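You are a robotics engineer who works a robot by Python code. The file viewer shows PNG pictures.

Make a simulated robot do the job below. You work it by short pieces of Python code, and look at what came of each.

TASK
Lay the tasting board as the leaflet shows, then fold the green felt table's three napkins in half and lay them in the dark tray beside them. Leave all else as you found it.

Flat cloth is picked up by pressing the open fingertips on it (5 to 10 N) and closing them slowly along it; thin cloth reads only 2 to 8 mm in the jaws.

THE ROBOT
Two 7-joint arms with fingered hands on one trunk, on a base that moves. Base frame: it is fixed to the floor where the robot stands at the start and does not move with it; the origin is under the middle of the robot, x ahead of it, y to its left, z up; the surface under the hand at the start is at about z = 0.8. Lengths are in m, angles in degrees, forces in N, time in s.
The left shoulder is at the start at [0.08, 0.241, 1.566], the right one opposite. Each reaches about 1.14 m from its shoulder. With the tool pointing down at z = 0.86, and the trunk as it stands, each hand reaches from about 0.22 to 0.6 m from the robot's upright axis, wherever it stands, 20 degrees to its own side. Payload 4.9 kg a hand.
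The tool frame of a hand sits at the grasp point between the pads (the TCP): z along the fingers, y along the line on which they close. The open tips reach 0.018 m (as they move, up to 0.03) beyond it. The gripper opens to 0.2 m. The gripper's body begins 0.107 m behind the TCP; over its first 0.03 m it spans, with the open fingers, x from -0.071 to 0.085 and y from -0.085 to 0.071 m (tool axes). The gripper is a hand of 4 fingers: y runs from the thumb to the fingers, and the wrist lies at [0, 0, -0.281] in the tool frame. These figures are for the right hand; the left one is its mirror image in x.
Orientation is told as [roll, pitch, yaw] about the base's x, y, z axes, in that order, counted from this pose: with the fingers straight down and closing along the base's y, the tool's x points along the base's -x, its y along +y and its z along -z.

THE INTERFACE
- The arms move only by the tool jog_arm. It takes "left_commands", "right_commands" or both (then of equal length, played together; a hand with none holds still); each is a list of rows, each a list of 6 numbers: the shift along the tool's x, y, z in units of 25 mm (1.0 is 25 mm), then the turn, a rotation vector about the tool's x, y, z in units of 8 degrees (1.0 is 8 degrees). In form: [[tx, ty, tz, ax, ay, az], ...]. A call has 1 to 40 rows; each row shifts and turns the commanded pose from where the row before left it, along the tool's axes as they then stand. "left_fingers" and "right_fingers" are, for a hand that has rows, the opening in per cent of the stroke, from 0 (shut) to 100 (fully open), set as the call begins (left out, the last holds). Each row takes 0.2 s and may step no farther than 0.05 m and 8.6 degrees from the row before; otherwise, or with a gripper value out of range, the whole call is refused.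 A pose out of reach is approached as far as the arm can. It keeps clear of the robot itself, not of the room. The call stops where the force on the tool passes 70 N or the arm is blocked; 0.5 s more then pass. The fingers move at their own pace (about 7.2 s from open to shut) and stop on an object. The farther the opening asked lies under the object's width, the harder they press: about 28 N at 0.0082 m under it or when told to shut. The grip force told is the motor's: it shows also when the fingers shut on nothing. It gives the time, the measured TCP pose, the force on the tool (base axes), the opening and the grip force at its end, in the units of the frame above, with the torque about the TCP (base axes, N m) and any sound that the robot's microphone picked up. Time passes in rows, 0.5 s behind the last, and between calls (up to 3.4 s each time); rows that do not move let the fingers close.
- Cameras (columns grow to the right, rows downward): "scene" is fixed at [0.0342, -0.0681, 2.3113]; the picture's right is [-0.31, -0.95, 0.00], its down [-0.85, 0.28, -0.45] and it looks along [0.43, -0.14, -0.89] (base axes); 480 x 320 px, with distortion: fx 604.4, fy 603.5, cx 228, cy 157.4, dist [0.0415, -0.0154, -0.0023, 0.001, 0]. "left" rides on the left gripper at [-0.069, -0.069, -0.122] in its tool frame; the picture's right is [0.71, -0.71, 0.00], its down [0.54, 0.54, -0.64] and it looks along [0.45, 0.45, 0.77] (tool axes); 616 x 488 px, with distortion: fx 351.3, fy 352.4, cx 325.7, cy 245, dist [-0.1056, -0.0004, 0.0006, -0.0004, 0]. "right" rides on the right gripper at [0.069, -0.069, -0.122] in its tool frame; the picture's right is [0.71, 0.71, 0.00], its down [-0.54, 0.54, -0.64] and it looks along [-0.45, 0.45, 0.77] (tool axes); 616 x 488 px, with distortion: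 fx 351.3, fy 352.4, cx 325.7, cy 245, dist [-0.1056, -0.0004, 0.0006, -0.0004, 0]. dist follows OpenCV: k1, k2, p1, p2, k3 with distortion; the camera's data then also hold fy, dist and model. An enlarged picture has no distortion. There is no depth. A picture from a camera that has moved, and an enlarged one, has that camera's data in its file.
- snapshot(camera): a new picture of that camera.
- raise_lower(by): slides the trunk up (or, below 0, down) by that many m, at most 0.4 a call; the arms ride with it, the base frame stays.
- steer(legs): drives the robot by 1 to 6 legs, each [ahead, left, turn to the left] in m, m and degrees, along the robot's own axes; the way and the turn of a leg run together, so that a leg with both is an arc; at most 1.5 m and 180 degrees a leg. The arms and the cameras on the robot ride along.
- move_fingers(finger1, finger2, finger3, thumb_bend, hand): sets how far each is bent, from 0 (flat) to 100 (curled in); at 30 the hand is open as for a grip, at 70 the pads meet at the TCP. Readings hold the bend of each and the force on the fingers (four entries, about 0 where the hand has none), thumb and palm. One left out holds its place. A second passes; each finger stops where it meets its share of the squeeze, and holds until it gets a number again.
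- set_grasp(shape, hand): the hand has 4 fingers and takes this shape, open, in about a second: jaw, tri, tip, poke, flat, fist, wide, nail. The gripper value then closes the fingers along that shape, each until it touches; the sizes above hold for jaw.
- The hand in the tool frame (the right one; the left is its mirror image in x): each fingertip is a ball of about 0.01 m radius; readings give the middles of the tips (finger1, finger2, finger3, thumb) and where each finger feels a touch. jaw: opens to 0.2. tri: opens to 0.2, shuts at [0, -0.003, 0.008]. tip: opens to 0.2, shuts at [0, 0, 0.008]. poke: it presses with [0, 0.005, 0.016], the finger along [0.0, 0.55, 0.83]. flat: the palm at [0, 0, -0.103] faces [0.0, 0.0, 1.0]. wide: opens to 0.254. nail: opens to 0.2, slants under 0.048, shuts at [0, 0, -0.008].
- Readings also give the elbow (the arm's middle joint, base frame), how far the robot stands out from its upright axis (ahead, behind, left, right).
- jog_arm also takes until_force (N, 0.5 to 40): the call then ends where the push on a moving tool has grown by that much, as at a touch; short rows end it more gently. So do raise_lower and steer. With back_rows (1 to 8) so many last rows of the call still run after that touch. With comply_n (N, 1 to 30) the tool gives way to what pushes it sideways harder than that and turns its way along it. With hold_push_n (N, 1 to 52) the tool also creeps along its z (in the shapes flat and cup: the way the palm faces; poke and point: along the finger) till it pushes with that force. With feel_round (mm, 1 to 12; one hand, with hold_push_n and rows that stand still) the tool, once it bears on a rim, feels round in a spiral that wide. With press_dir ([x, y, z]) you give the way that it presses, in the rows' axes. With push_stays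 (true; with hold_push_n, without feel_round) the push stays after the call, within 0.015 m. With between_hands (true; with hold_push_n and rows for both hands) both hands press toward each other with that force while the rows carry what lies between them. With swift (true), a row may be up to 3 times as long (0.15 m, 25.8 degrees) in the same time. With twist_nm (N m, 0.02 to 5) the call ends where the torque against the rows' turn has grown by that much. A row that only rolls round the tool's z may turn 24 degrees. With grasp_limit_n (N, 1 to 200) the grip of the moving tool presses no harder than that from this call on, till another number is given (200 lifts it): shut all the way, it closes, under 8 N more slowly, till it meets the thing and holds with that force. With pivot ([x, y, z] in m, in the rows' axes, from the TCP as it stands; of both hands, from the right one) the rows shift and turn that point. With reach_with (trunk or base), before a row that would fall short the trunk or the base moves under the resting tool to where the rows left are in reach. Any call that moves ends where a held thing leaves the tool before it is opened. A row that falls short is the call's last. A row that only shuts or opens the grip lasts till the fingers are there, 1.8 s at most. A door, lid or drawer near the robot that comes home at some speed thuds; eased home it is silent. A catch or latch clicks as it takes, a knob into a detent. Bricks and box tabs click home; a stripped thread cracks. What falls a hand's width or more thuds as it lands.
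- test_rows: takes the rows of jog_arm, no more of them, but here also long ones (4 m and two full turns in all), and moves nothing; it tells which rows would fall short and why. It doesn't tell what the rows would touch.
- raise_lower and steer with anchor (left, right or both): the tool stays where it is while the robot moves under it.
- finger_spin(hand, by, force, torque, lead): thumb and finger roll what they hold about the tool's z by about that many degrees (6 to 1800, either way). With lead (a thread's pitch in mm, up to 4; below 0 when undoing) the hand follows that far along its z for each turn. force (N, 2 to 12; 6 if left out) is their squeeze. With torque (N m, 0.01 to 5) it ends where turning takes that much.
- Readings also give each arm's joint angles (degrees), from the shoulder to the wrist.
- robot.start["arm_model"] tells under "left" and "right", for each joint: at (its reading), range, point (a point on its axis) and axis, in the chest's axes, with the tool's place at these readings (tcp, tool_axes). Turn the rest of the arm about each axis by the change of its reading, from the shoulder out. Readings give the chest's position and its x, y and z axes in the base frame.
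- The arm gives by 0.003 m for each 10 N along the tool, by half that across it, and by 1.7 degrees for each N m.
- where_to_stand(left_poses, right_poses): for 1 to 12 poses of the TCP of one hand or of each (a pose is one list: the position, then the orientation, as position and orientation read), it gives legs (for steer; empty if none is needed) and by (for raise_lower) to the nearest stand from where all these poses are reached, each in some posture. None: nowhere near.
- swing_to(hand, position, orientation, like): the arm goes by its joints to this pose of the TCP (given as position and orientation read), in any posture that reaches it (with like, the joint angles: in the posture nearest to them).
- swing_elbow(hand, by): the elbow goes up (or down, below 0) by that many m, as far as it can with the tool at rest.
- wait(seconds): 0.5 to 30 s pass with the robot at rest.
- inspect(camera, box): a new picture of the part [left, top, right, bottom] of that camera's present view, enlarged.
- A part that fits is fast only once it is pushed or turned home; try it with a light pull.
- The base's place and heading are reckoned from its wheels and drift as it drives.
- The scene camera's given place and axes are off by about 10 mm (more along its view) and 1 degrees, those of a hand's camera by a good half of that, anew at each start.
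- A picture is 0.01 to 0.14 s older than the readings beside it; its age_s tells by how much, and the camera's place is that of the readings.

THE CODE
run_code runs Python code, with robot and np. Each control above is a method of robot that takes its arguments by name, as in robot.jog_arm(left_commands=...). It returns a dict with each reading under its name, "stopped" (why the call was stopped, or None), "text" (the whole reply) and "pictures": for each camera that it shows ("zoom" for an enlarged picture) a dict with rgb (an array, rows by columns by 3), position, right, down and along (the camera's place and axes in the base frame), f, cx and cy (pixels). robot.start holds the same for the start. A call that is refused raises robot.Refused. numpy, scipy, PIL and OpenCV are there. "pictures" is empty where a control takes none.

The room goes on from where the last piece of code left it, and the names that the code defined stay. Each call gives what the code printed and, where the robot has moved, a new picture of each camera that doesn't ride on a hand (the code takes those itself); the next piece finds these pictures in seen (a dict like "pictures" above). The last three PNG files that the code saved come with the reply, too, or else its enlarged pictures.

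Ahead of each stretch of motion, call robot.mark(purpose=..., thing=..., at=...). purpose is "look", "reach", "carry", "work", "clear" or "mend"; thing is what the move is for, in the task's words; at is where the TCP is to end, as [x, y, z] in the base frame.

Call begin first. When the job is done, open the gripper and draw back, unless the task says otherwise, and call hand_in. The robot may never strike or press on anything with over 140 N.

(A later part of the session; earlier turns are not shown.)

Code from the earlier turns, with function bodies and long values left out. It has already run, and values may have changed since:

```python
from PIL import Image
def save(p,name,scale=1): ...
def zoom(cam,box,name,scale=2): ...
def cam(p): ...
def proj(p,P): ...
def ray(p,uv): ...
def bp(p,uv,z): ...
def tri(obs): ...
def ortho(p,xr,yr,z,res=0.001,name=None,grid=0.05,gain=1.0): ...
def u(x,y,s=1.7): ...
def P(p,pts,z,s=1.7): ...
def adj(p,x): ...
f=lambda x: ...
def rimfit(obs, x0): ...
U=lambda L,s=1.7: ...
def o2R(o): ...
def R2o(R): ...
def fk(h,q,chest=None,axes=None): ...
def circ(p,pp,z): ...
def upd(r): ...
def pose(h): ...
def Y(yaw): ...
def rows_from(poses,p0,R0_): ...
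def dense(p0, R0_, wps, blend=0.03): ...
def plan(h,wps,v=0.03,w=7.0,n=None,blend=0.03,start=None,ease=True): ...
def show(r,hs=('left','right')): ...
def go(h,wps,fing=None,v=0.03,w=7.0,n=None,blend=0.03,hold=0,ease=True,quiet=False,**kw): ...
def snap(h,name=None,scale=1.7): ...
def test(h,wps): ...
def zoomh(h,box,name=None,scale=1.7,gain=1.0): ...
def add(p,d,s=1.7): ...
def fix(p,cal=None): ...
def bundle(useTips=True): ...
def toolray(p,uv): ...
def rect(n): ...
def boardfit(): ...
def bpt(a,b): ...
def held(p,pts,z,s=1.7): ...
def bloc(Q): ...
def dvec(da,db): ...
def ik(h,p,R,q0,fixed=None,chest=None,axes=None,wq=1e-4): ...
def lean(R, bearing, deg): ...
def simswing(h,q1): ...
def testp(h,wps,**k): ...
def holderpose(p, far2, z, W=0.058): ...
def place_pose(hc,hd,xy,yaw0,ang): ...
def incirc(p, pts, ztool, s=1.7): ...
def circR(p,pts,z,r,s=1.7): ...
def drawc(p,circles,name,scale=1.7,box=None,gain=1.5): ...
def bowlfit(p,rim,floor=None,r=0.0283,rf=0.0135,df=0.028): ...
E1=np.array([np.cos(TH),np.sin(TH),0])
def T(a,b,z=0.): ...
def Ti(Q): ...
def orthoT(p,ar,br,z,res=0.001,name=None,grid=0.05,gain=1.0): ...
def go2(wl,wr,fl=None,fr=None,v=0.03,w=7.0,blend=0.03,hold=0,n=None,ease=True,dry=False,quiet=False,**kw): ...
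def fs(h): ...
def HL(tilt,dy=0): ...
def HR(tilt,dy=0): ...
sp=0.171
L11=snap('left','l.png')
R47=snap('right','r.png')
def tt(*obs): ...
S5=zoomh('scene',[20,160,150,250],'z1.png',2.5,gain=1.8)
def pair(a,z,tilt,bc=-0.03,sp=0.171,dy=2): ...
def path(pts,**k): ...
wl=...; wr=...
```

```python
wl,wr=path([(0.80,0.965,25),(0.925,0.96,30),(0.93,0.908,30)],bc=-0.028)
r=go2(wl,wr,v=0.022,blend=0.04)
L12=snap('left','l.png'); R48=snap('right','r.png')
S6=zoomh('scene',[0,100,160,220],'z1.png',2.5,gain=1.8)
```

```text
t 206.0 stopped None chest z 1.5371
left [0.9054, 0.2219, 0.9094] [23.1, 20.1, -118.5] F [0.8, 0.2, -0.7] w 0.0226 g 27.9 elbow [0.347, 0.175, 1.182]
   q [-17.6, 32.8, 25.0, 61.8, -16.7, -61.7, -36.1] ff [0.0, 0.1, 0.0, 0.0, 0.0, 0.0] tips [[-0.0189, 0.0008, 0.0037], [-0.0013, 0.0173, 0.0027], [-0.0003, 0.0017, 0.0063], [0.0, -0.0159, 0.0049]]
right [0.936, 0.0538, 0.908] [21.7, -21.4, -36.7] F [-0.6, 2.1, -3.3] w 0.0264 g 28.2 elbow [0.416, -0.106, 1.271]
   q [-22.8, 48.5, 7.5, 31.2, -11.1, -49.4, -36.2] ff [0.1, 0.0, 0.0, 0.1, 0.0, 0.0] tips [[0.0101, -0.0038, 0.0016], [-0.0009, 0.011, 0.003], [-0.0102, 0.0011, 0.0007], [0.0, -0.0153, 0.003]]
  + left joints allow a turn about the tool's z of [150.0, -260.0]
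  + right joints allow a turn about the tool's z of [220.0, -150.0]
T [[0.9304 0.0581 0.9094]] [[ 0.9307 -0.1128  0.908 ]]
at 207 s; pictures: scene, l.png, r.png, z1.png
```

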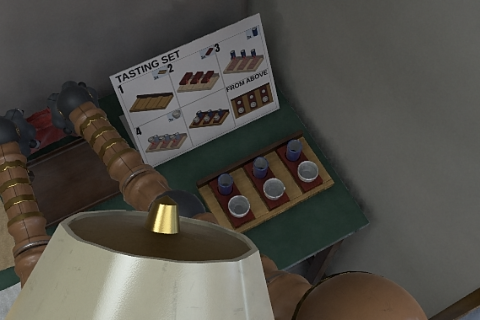

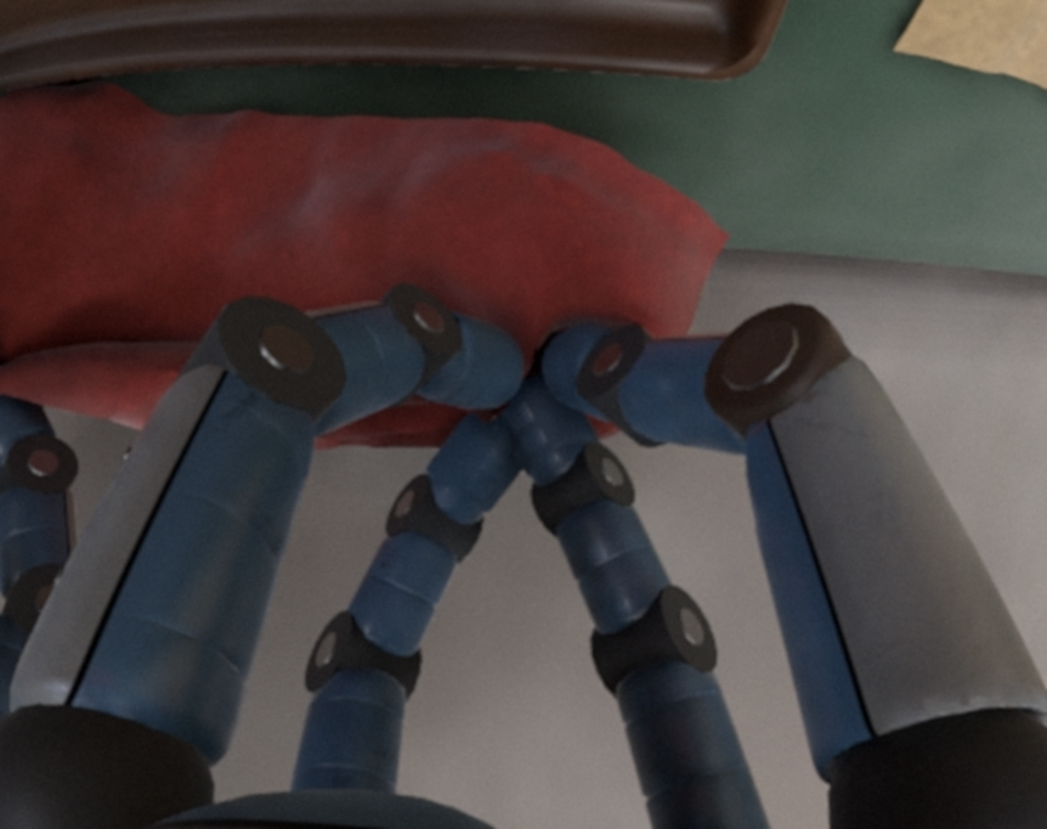

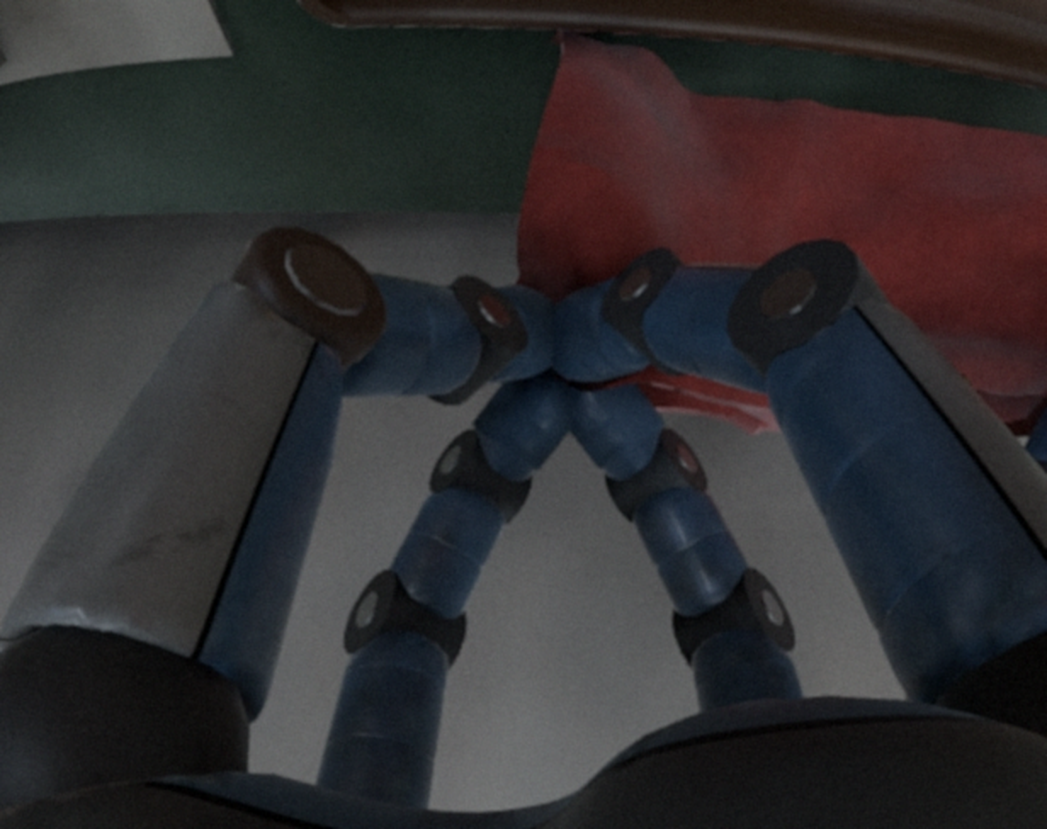

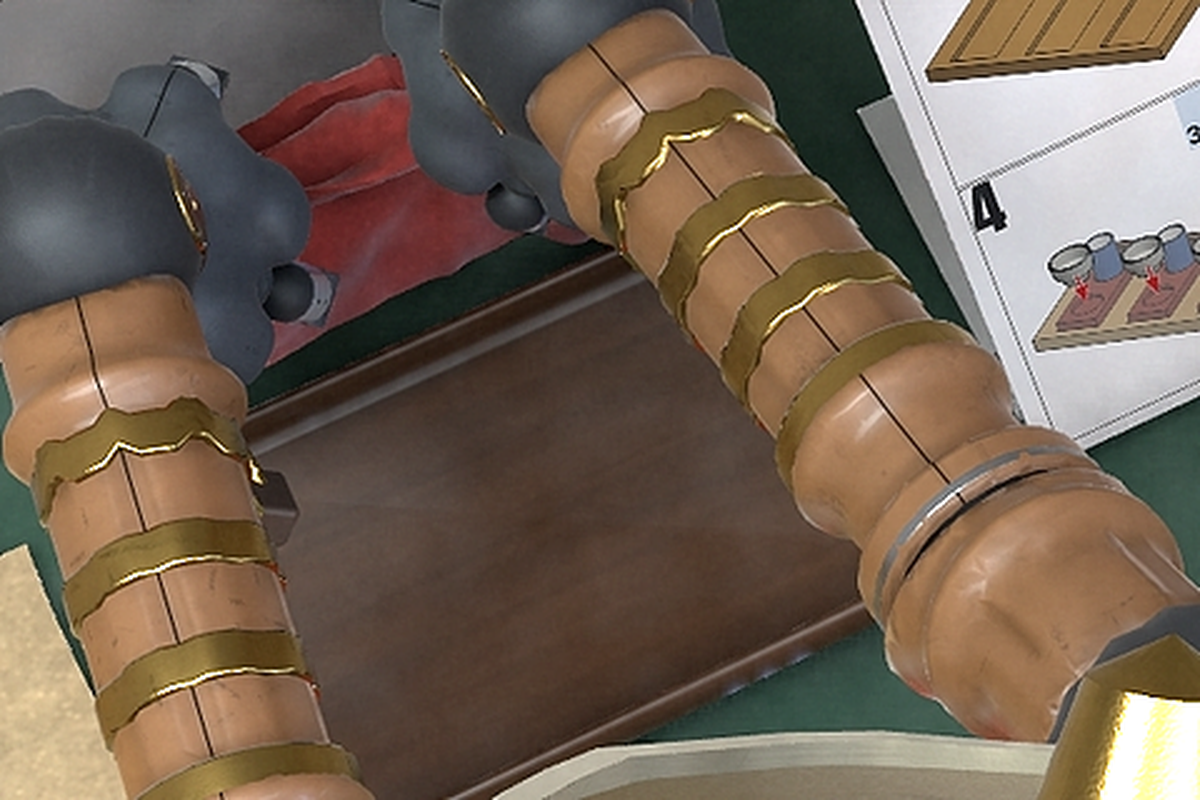

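```python
pts=[(0.895,0.892,29,-0.028),(0.85,0.872,25,-0.03),(0.80,0.85,20,-0.036)]
L_=[pair(a,z,t_,bc) for a,z,t_,bc in pts]
r=go2([x[0] for x in L_],[x[1] for x in L_],v=0.014,blend=0.03)
L13=snap('left','l.png'); R49=snap('right','r.png')
S7=zoomh('scene',[0,110,160,240],'z1.png',2.5,gain=1.8)
```

```text
t 210.0 stopped None chest z 1.5379
left [0.778, 0.1903, 0.8497] [14.9, 13.4, -121.3] F [1.8, -0.6, 0.3] w 0.0226 g 27.9 elbow [0.264, 0.176, 1.134]
   q [-24.9, 20.9, 26.5, 74.5, -12.4, -73.4, -33.2] ff [0.0, 0.0, 0.0, 0.1, 0.0, 0.0] tips [[-0.0189, 0.0008, 0.0037], [-0.0013, 0.0173, 0.0027], [-0.0003, 0.0017, 0.0063], [0.0, -0.0159, 0.0049]]
right [0.8085, 0.022, 0.8488] [13.7, -14.8, -34.7] F [-0.7, 1.7, -1.6] w 0.0263 g 27.7 elbow [0.321, -0.131, 1.176]
   q [-25.7, 30.9, 7.8, 56.7, -7.9, -67.4, -37.1] ff [0.1, 0.1, 0.0, 0.0, 0.0, 0.0] tips [[0.0097, -0.0039, 0.0006], [-0.0009, 0.011, 0.003], [-0.0102, 0.0011, 0.0007], [0.0, -0.0153, 0.003]]
  + left joints allow a turn about the tool's z of [150.0, -270.0]
  + right joints allow a turn about the tool's z of [230.0, -150.0]
T [[0.7994 0.0495 0.8497]] [[ 0.7996 -0.1215  0.8488]]
at 210 s; pictures: scene, l.png, r.png, z1.png
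```

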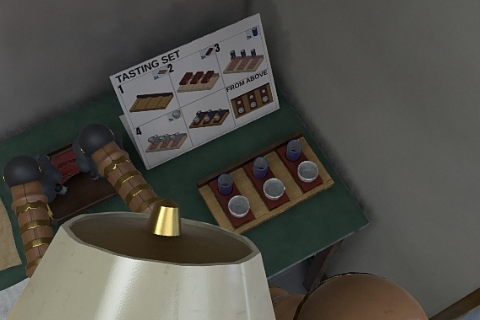

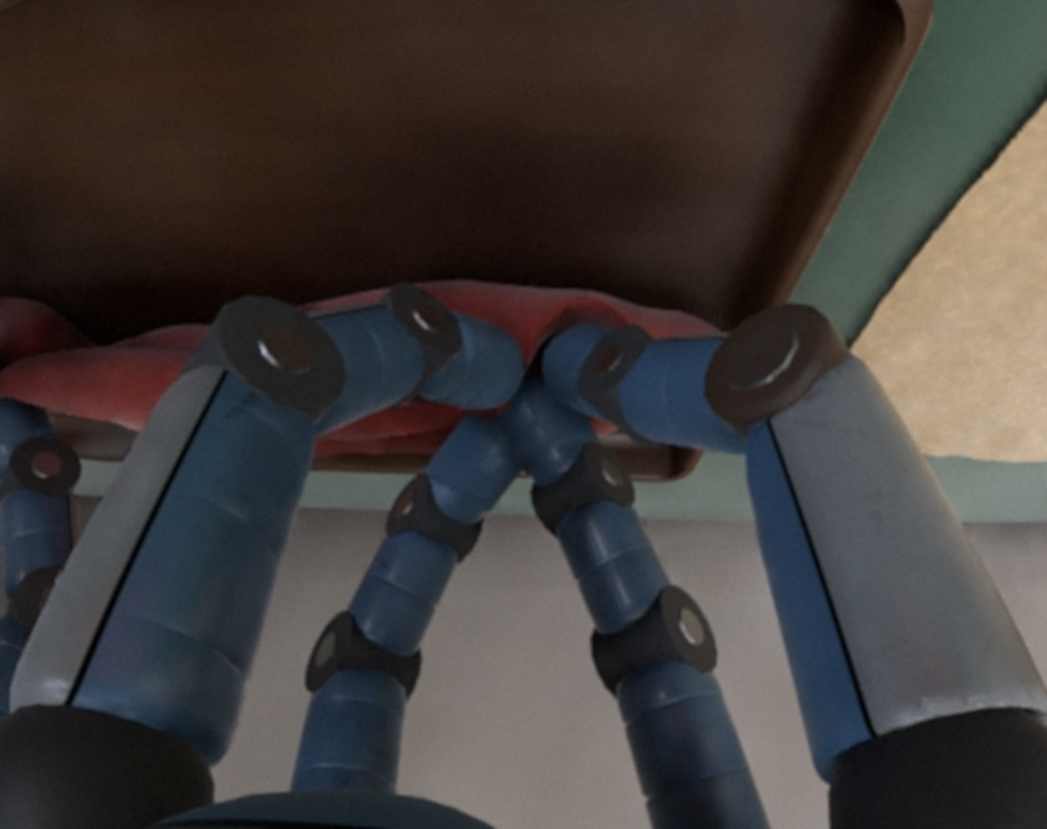

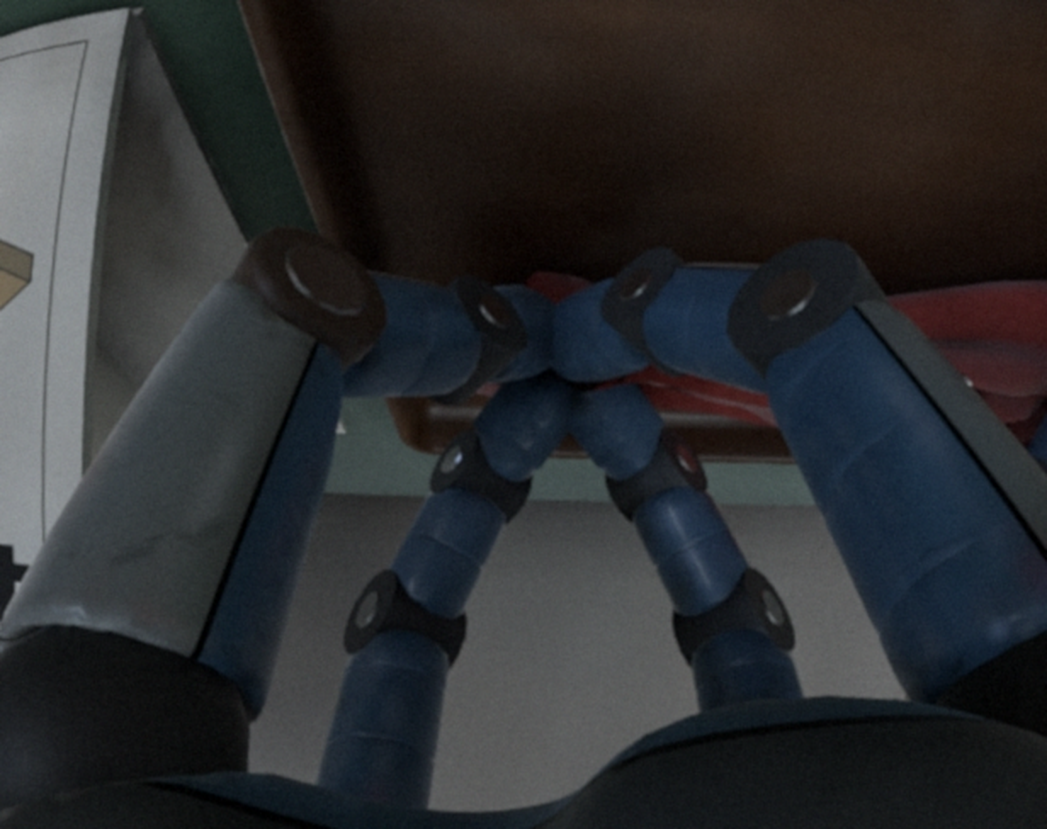

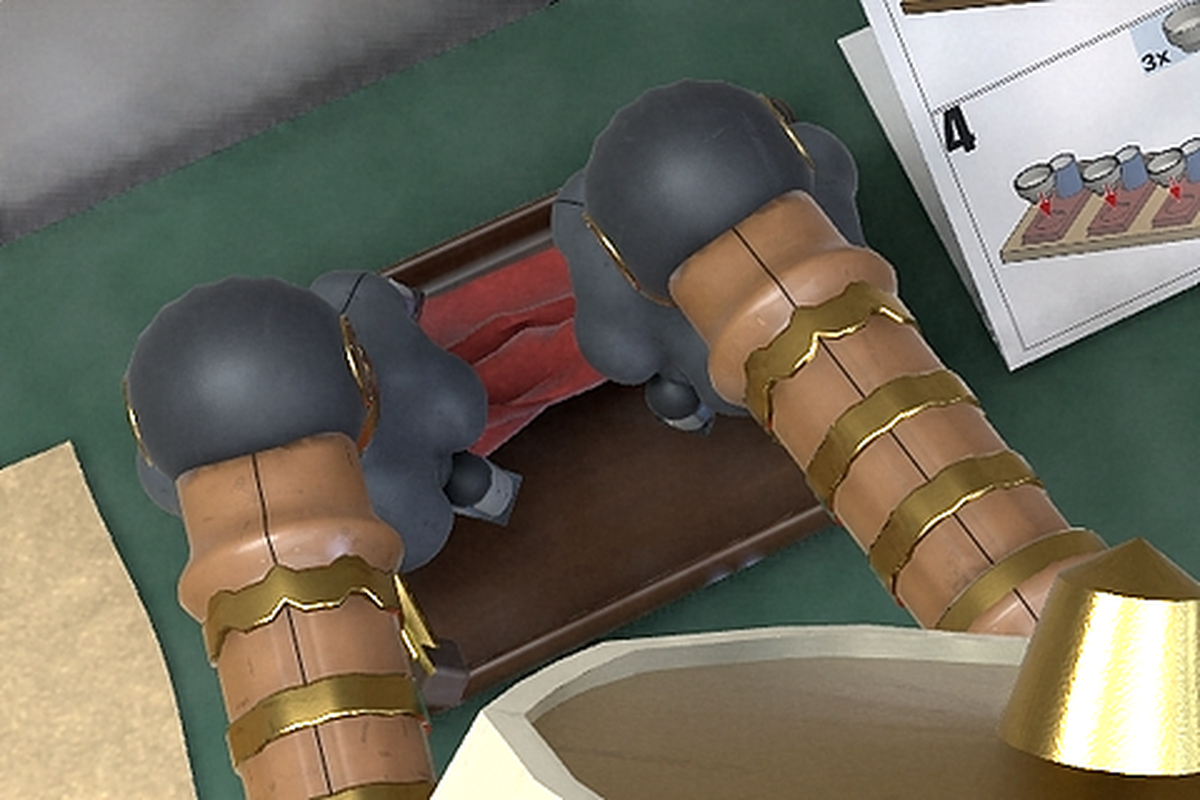

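```python
S8=zoomh('scene',[55,135,115,190],'z1.png',2.5,gain=2.2)
_=zoomh('right',[330,150,616,300],'z2.png',gain=2.4)
_=zoomh('left',[0,140,300,310],'z3.png',gain=2.0)
print(Ti(P(fix(S7),[(425,304),(555,246)],0.807,2.5)))
```

```text
[[ 0.8829  0.003   0.807 ]
 [ 0.8823 -0.0596  0.807 ]]
at 210 s; pictures: z1.png, z2.png, z3.png
```

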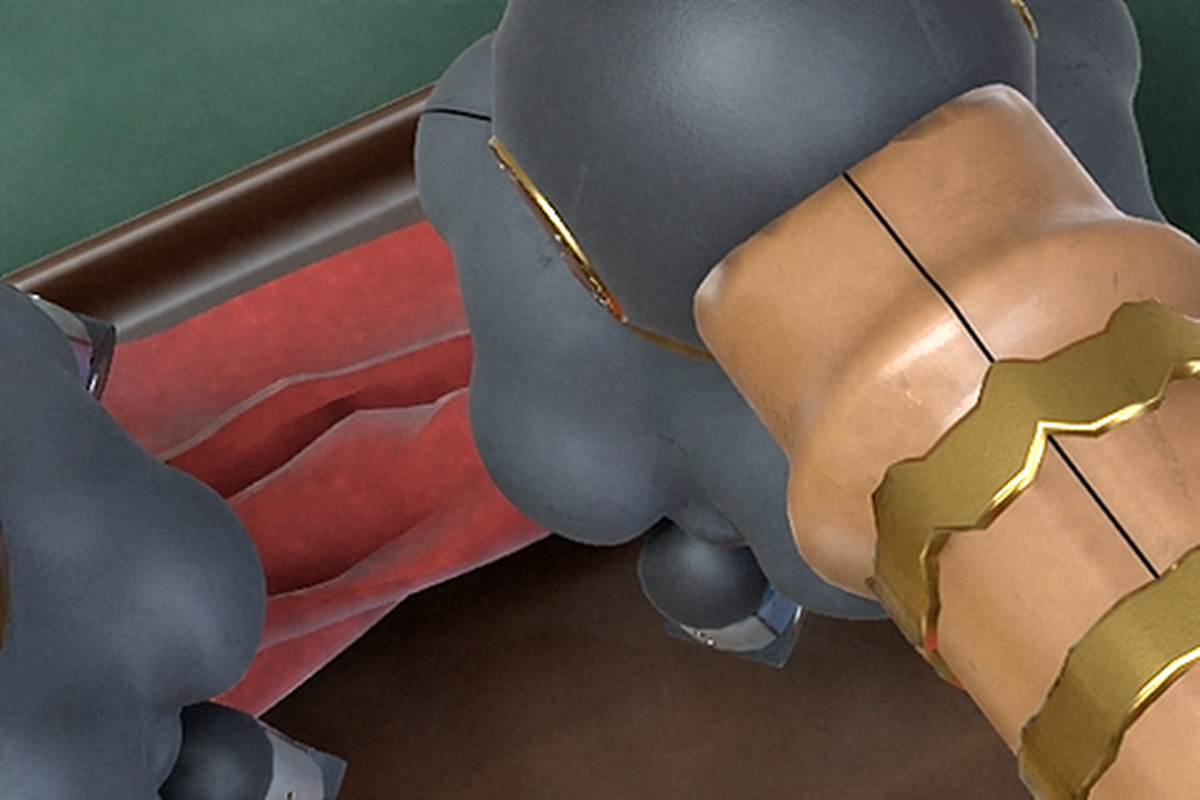

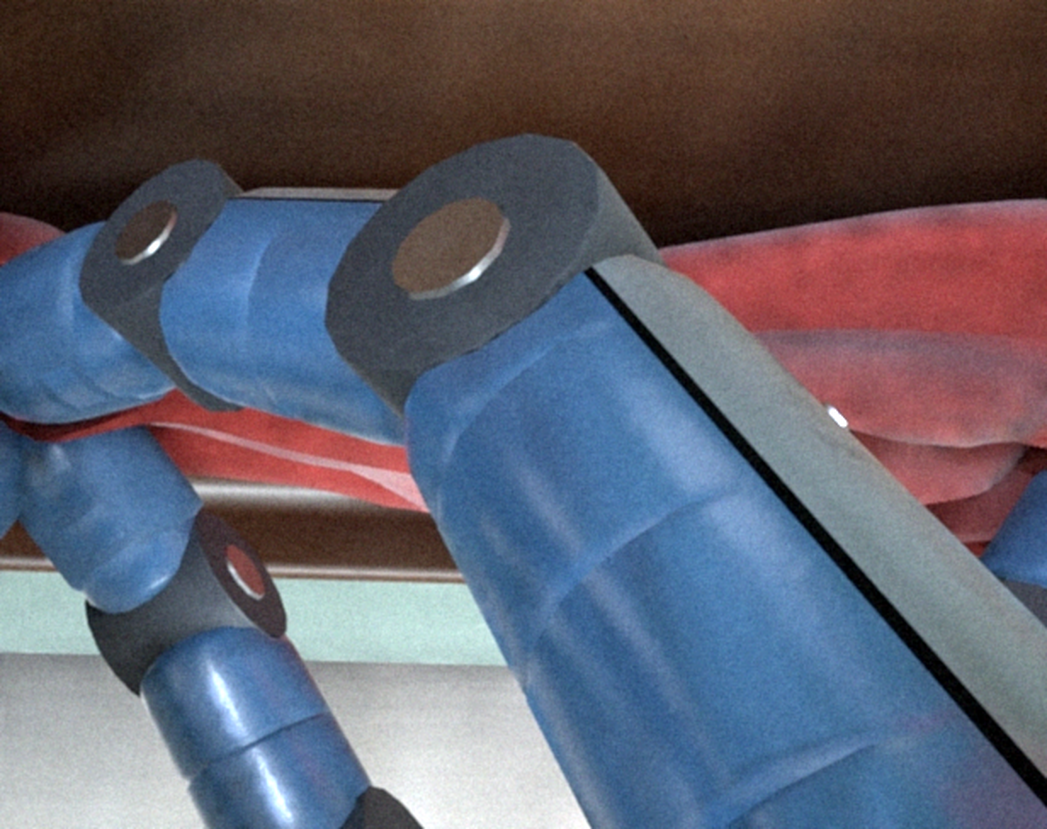

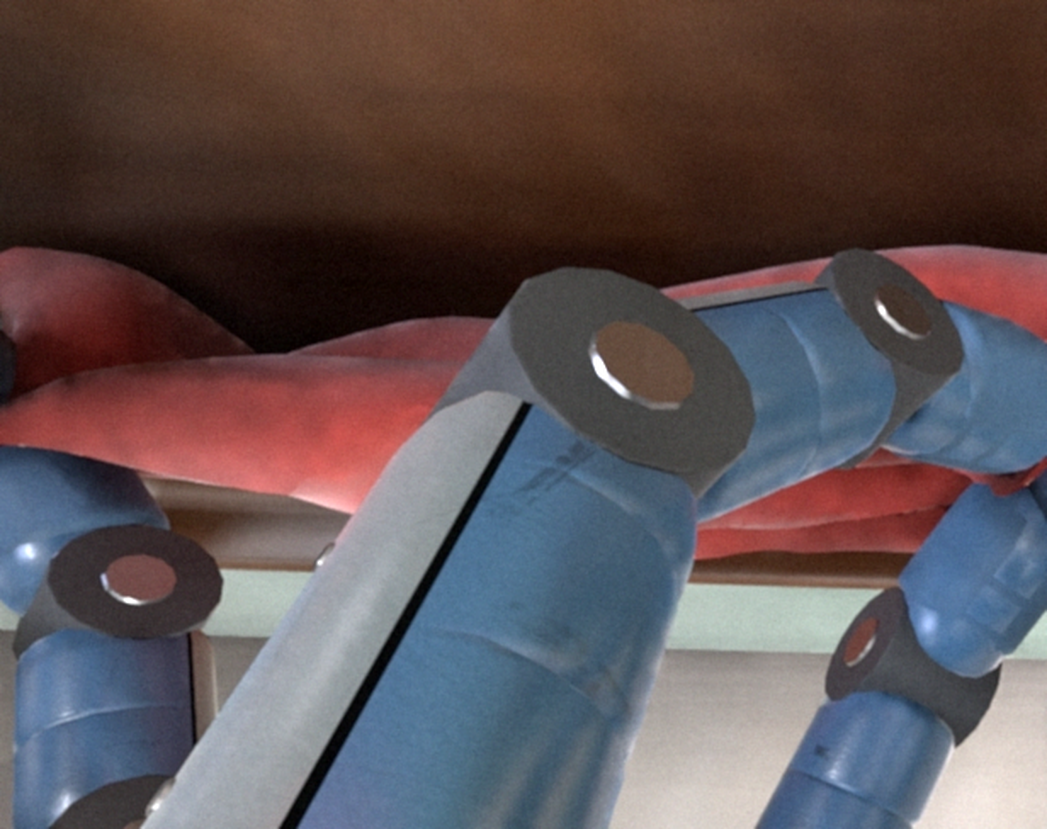

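```python
pts=[(0.778,0.835,10,-0.039),(0.77,0.826,4,-0.04)]
L_=[pair(a,z,t_,bc) for a,z,t_,bc in pts]
wl,wr=[x[0] for x in L_],[x[1] for x in L_]
print(go2(wl,wr,v=0.008,w=4,dry=True))
r=go2(wl,wr,v=0.008,w=4,blend=0.01,hold=1); fs('left'); fs('right')
```

```text
(7, ['every row is in reach'])
t 211.8 stopped None chest z 1.5379
left [0.7501, 0.1808, 0.827] [3.3, 2.8, -122.7] F [1.5, -1.3, 2.5] w 0.0226 g 28.3 elbow [0.312, 0.169, 1.16]
   q [-21.6, 27.9, 27.0, 63.4, -12.7, -84.2, -35.2] ff [0.0, 0.0, 0.1, 0.1, 0.0, 0.1] tips [[-0.0189, 0.0008, 0.0037], [-0.0013, 0.0173, 0.0027], [-0.0003, 0.0017, 0.0063], [0.0, -0.0159, 0.0049]]
right [0.7807, 0.0129, 0.8249] [2.7, -2.9, -32.7] F [-0.1, 1.6, 1.0] w 0.0263 g 27.9 elbow [0.379, -0.118, 1.226]
   q [-23.4, 40.8, 8.5, 38.7, -6.2, -75.0, -39.2] ff [0.0, 0.0, 0.1, 0.0, 0.0, 0.0] tips [[0.0085, -0.0037, 0.0011], [-0.0009, 0.011, 0.003], [-0.0102, 0.0011, 0.0007], [0.0, -0.0153, 0.003]]
  + left joints allow a turn about the tool's z of [150.0, -230.0]
  + right joints allow a turn about the tool's z of [220.0, -140.0]
T [[0.7703 0.0451 0.827 ]] [[ 0.7706 -0.1256  0.8249]]
left t 211.8 bend [69.0, 70.0, 73.0, 66.0] tips [[-0.0189, 0.0008, 0.0037], [-0.0013, 0.0173, 0.0027], [-0.0003, 0.0017, 0.0063], [0.0, -0.0159, 0.0049]] ff [0.0, 0.0, 0.1, 0.1, 0.0, 0.1] w 0.0226 g 28.3 F [1.5, -1.3, 2.5] z 0.827
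right t 211.8 bend [72.0, 72.0, 72.0, 65.0] tips [[0.0085, -0.0037, 0.0011], [-0.0009, 0.011, 0.003], [-0.0102, 0.0011, 0.0007], [0.0, -0.0153, 0.003]] ff [0.0, 0.0, 0.1, 0.0, 0.0, 0.0] w 0.0263 g 27.9 F [-0.1, 1.6, 1.0] z 0.8249
at 212 s; pictures: scene
```

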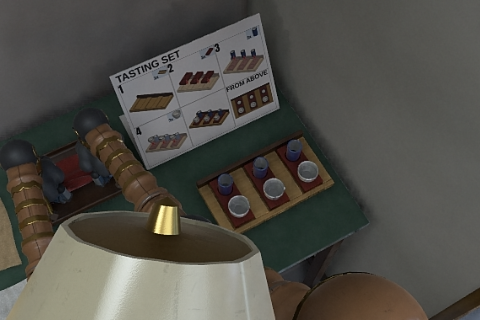

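```python
robot.mark(purpose='clear',thing='red napkin',at=[float(x) for x in T(0.70,-0.11,0.93)])
st=[[0.]*6]
r=upd(robot.jog_arm(left_commands=st*11,right_commands=st*11,left_fingers=33,right_fingers=33,hold_push_n=3)); print(r['stopped']); fs('left'); fs('right')
L14=snap('left','z1.png'); R50=snap('right','z2.png')
```

```text
None
left t 214.8 bend [57.0, 57.0, 57.0, 57.0] tips [[-0.0433, 0.0005, 0.0087], [-0.0005, 0.0433, 0.0079], [0.0434, -0.0007, 0.0084], [0.0001, -0.0431, 0.0086]] ff [0.1, 0.1, 0.0, 0.0, 2.5, 0.0] w 0.066 g 0.0 F [0.7, -0.6, 3.4] z 0.8273
right t 214.8 bend [57.0, 57.0, 57.0, 57.0] tips [[0.0431, 0.0008, 0.0077], [-0.0007, 0.0428, 0.0081], [-0.0417, 0.0004, 0.008], [0.0, -0.0443, 0.0079]] ff [2.9, 0.0, 0.0, 0.0, 3.2, 0.1] w 0.0662 g 0.1 F [0.6, 1.7, 4.1] z 0.8275
at 215 s; pictures: scene, z1.png, z2.png
```

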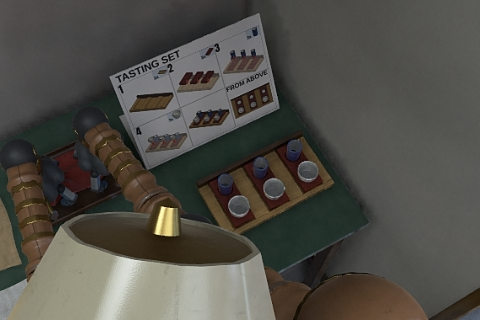

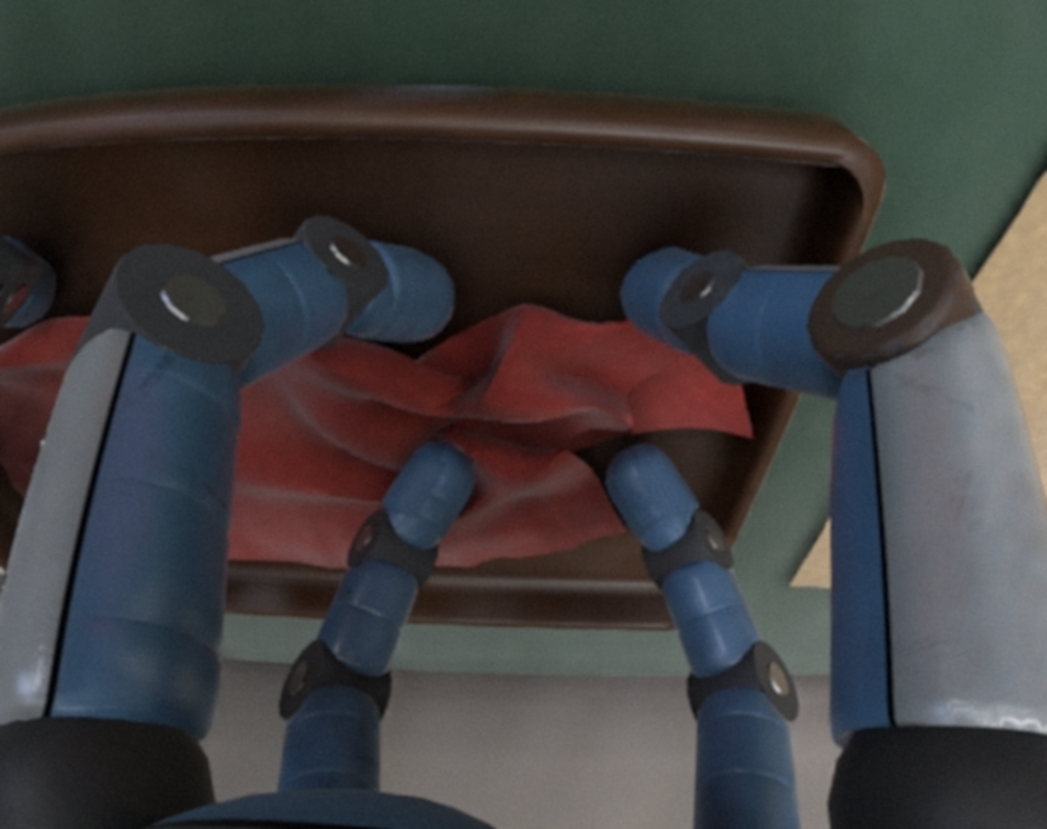

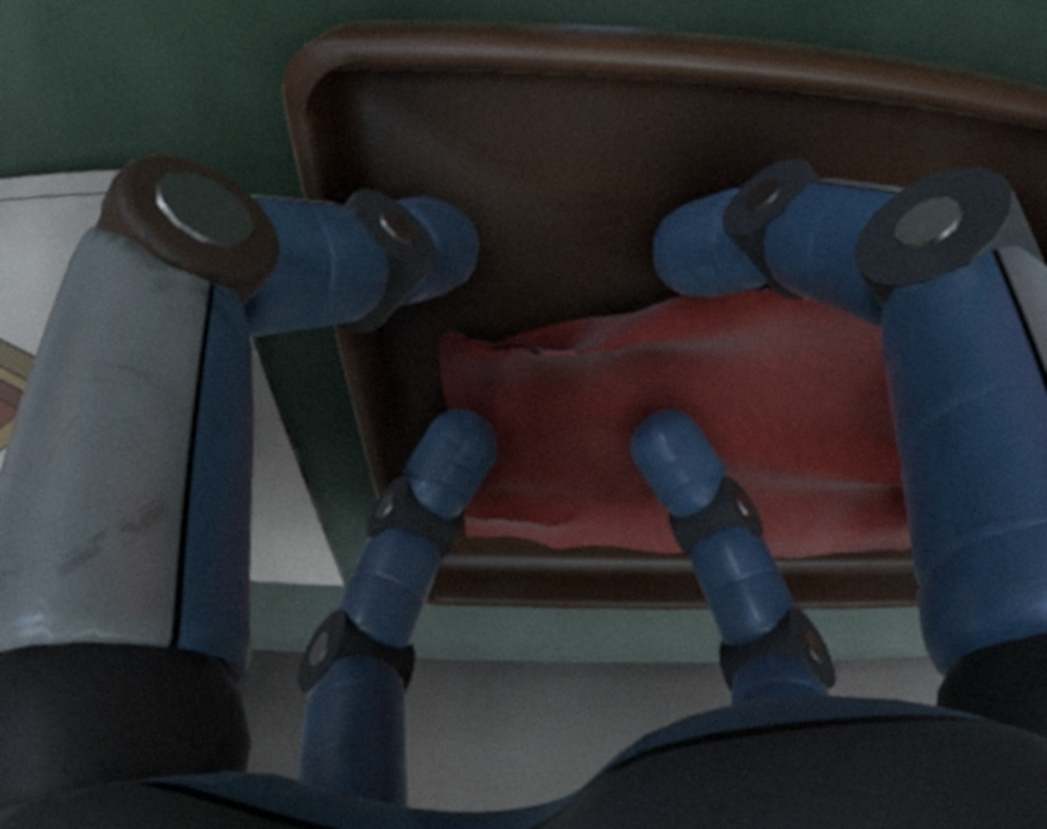

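```python
r=go2([(T(0.768,0.045,0.86),HL(4,2)),(T(0.74,0.045,0.93),HL(4,2))],[(T(0.768,-0.124,0.86),HR(4,2)),(T(0.74,-0.124,0.93),HR(4,2))],v=0.02)
L15=snap('left','l.png'); R51=snap('right','r.png')
a_=orthoT(L15,(0.68,0.93),(-0.21,0.15),0.81,0.0004,None,gain=1.5)
b_=orthoT(R51,(0.68,0.93),(-0.21,0.15),0.81,0.0004,None,gain=2.0)
Image.fromarray(np.vstack([a_,b_])).save('ol.png')
```

```text
t 216.9 stopped None chest z 1.5378
left [0.7208, 0.1752, 0.9286] [2.7, 2.6, -122.8] F [0.4, -0.7, 0.2] w 0.0673 g 0.1 elbow [0.287, 0.166, 1.147]
   q [-24.7, 24.6, 25.8, 82.6, -11.5, -100.7, -34.8] ff [0.1, 0.1, 0.0, 0.0, 0.0, 0.1] tips [[-0.0433, 0.0005, 0.0087], [-0.0005, 0.0433, 0.0079], [0.0434, -0.0007, 0.0084], [0.0001, -0.0431, 0.0086]]
right [0.7482, 0.0079, 0.9281] [2.7, -2.9, -32.6] F [-1.0, 0.3, -0.8] w 0.0666 g 0.3 elbow [0.331, -0.127, 1.183]
   q [-25.6, 32.6, 8.0, 67.4, -5.0, -95.4, -39.4] ff [0.0, 0.0, 0.1, 0.0, 0.0, 0.1] tips [[0.0431, 0.0008, 0.0077], [-0.0007, 0.0428, 0.0081], [-0.0417, 0.0004, 0.008], [-0.0003, -0.0433, 0.0085]]
  + left joints allow a turn about the tool's z of [150.0, -240.0]
  + right joints allow a turn about the tool's z of [230.0, -150.0]
T [[0.7404 0.0448 0.9286]] [[ 0.7378 -0.1247  0.9281]]
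at 217 s; pictures: scene, l.png, r.png, ol.png
```

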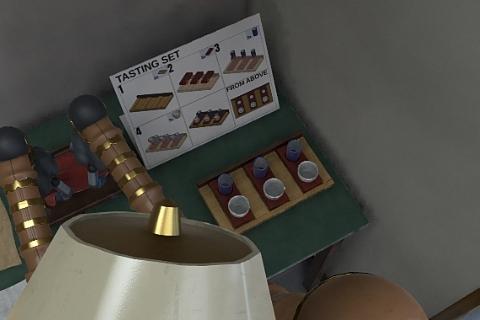

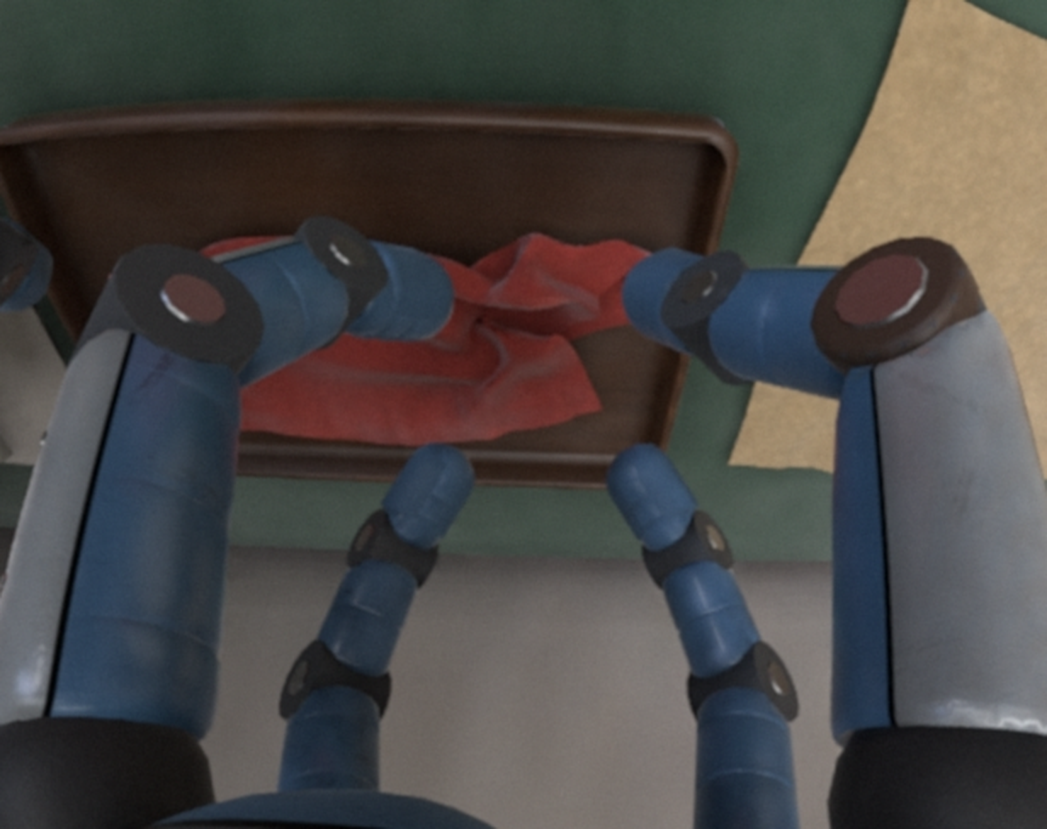

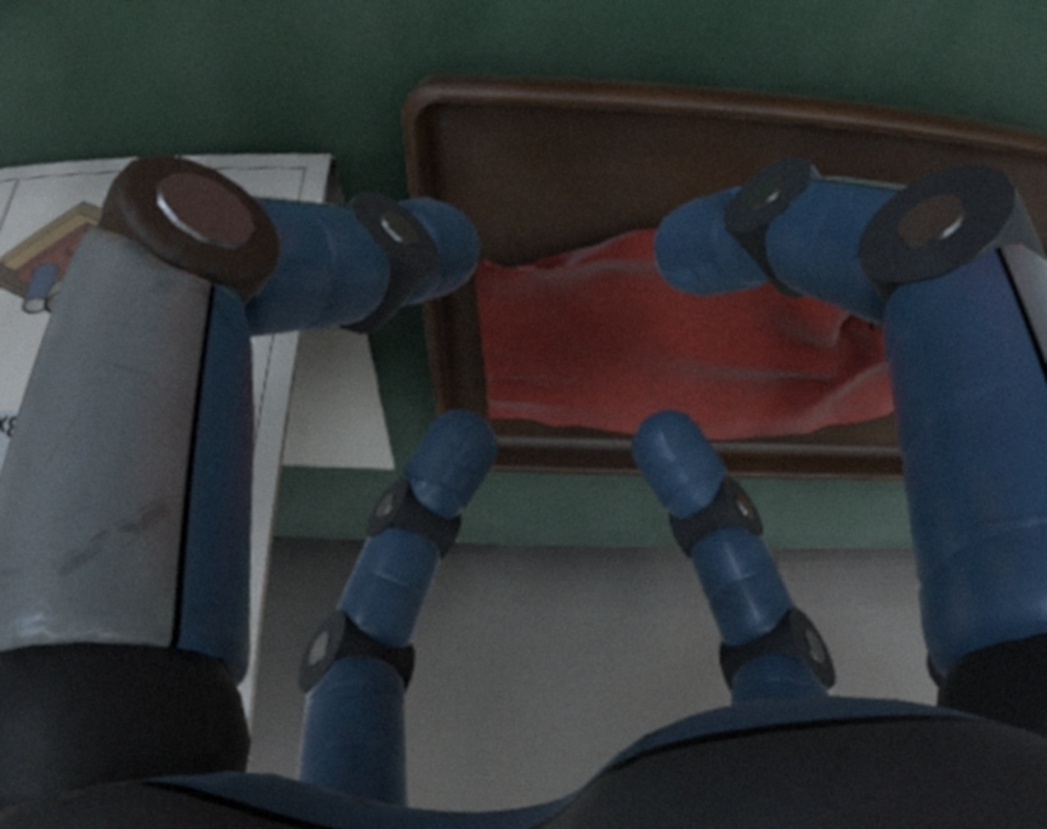

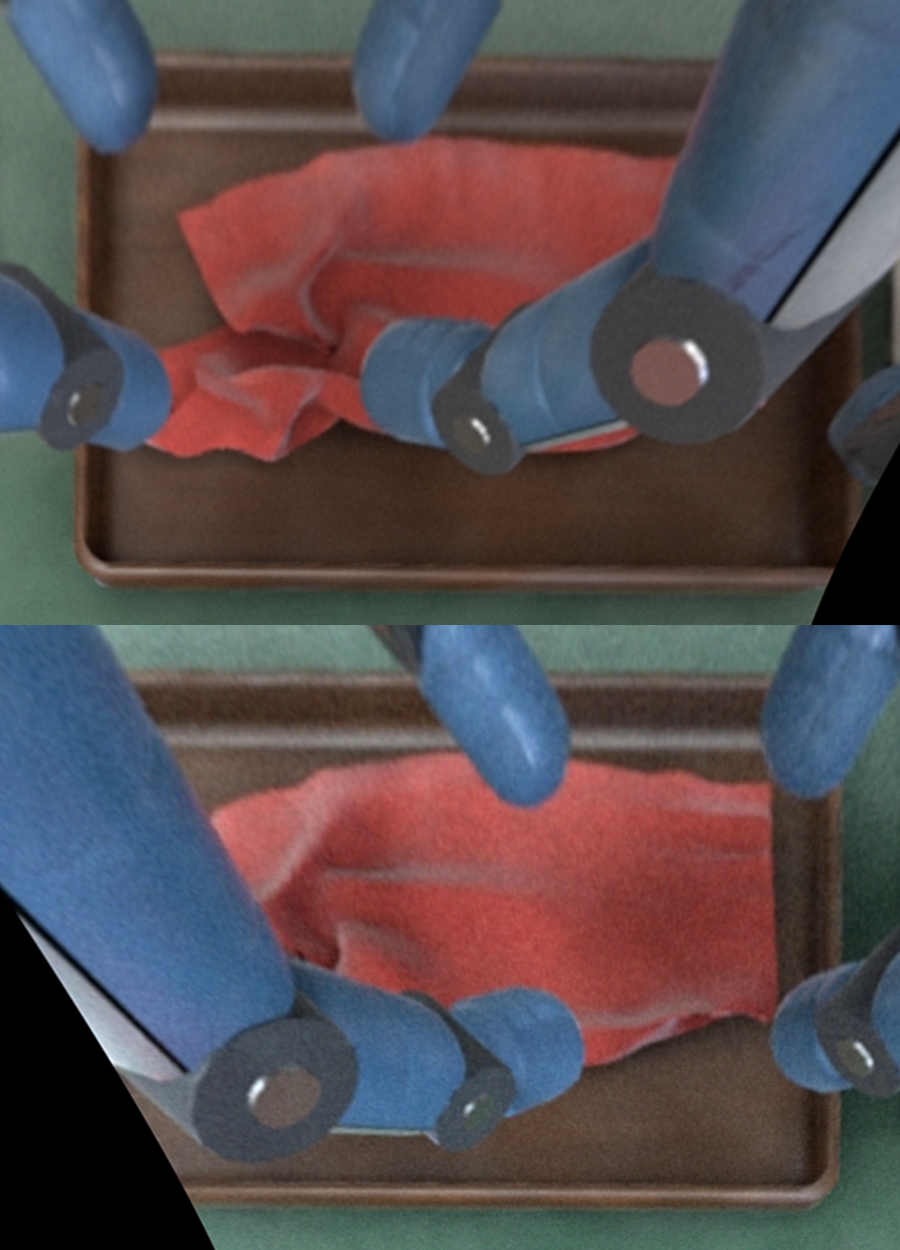

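```python
L15a=zoomh('left',[230,120,420,280],'z1.png',gain=2.0)
R51a=zoomh('right',[260,110,540,290],'z2.png',gain=2.4)
S9=zoomh('scene',[30,135,120,205],'z3.png',2.5,gain=2.2)
```

```text
at 217 s; pictures: z1.png, z2.png, z3.png
```

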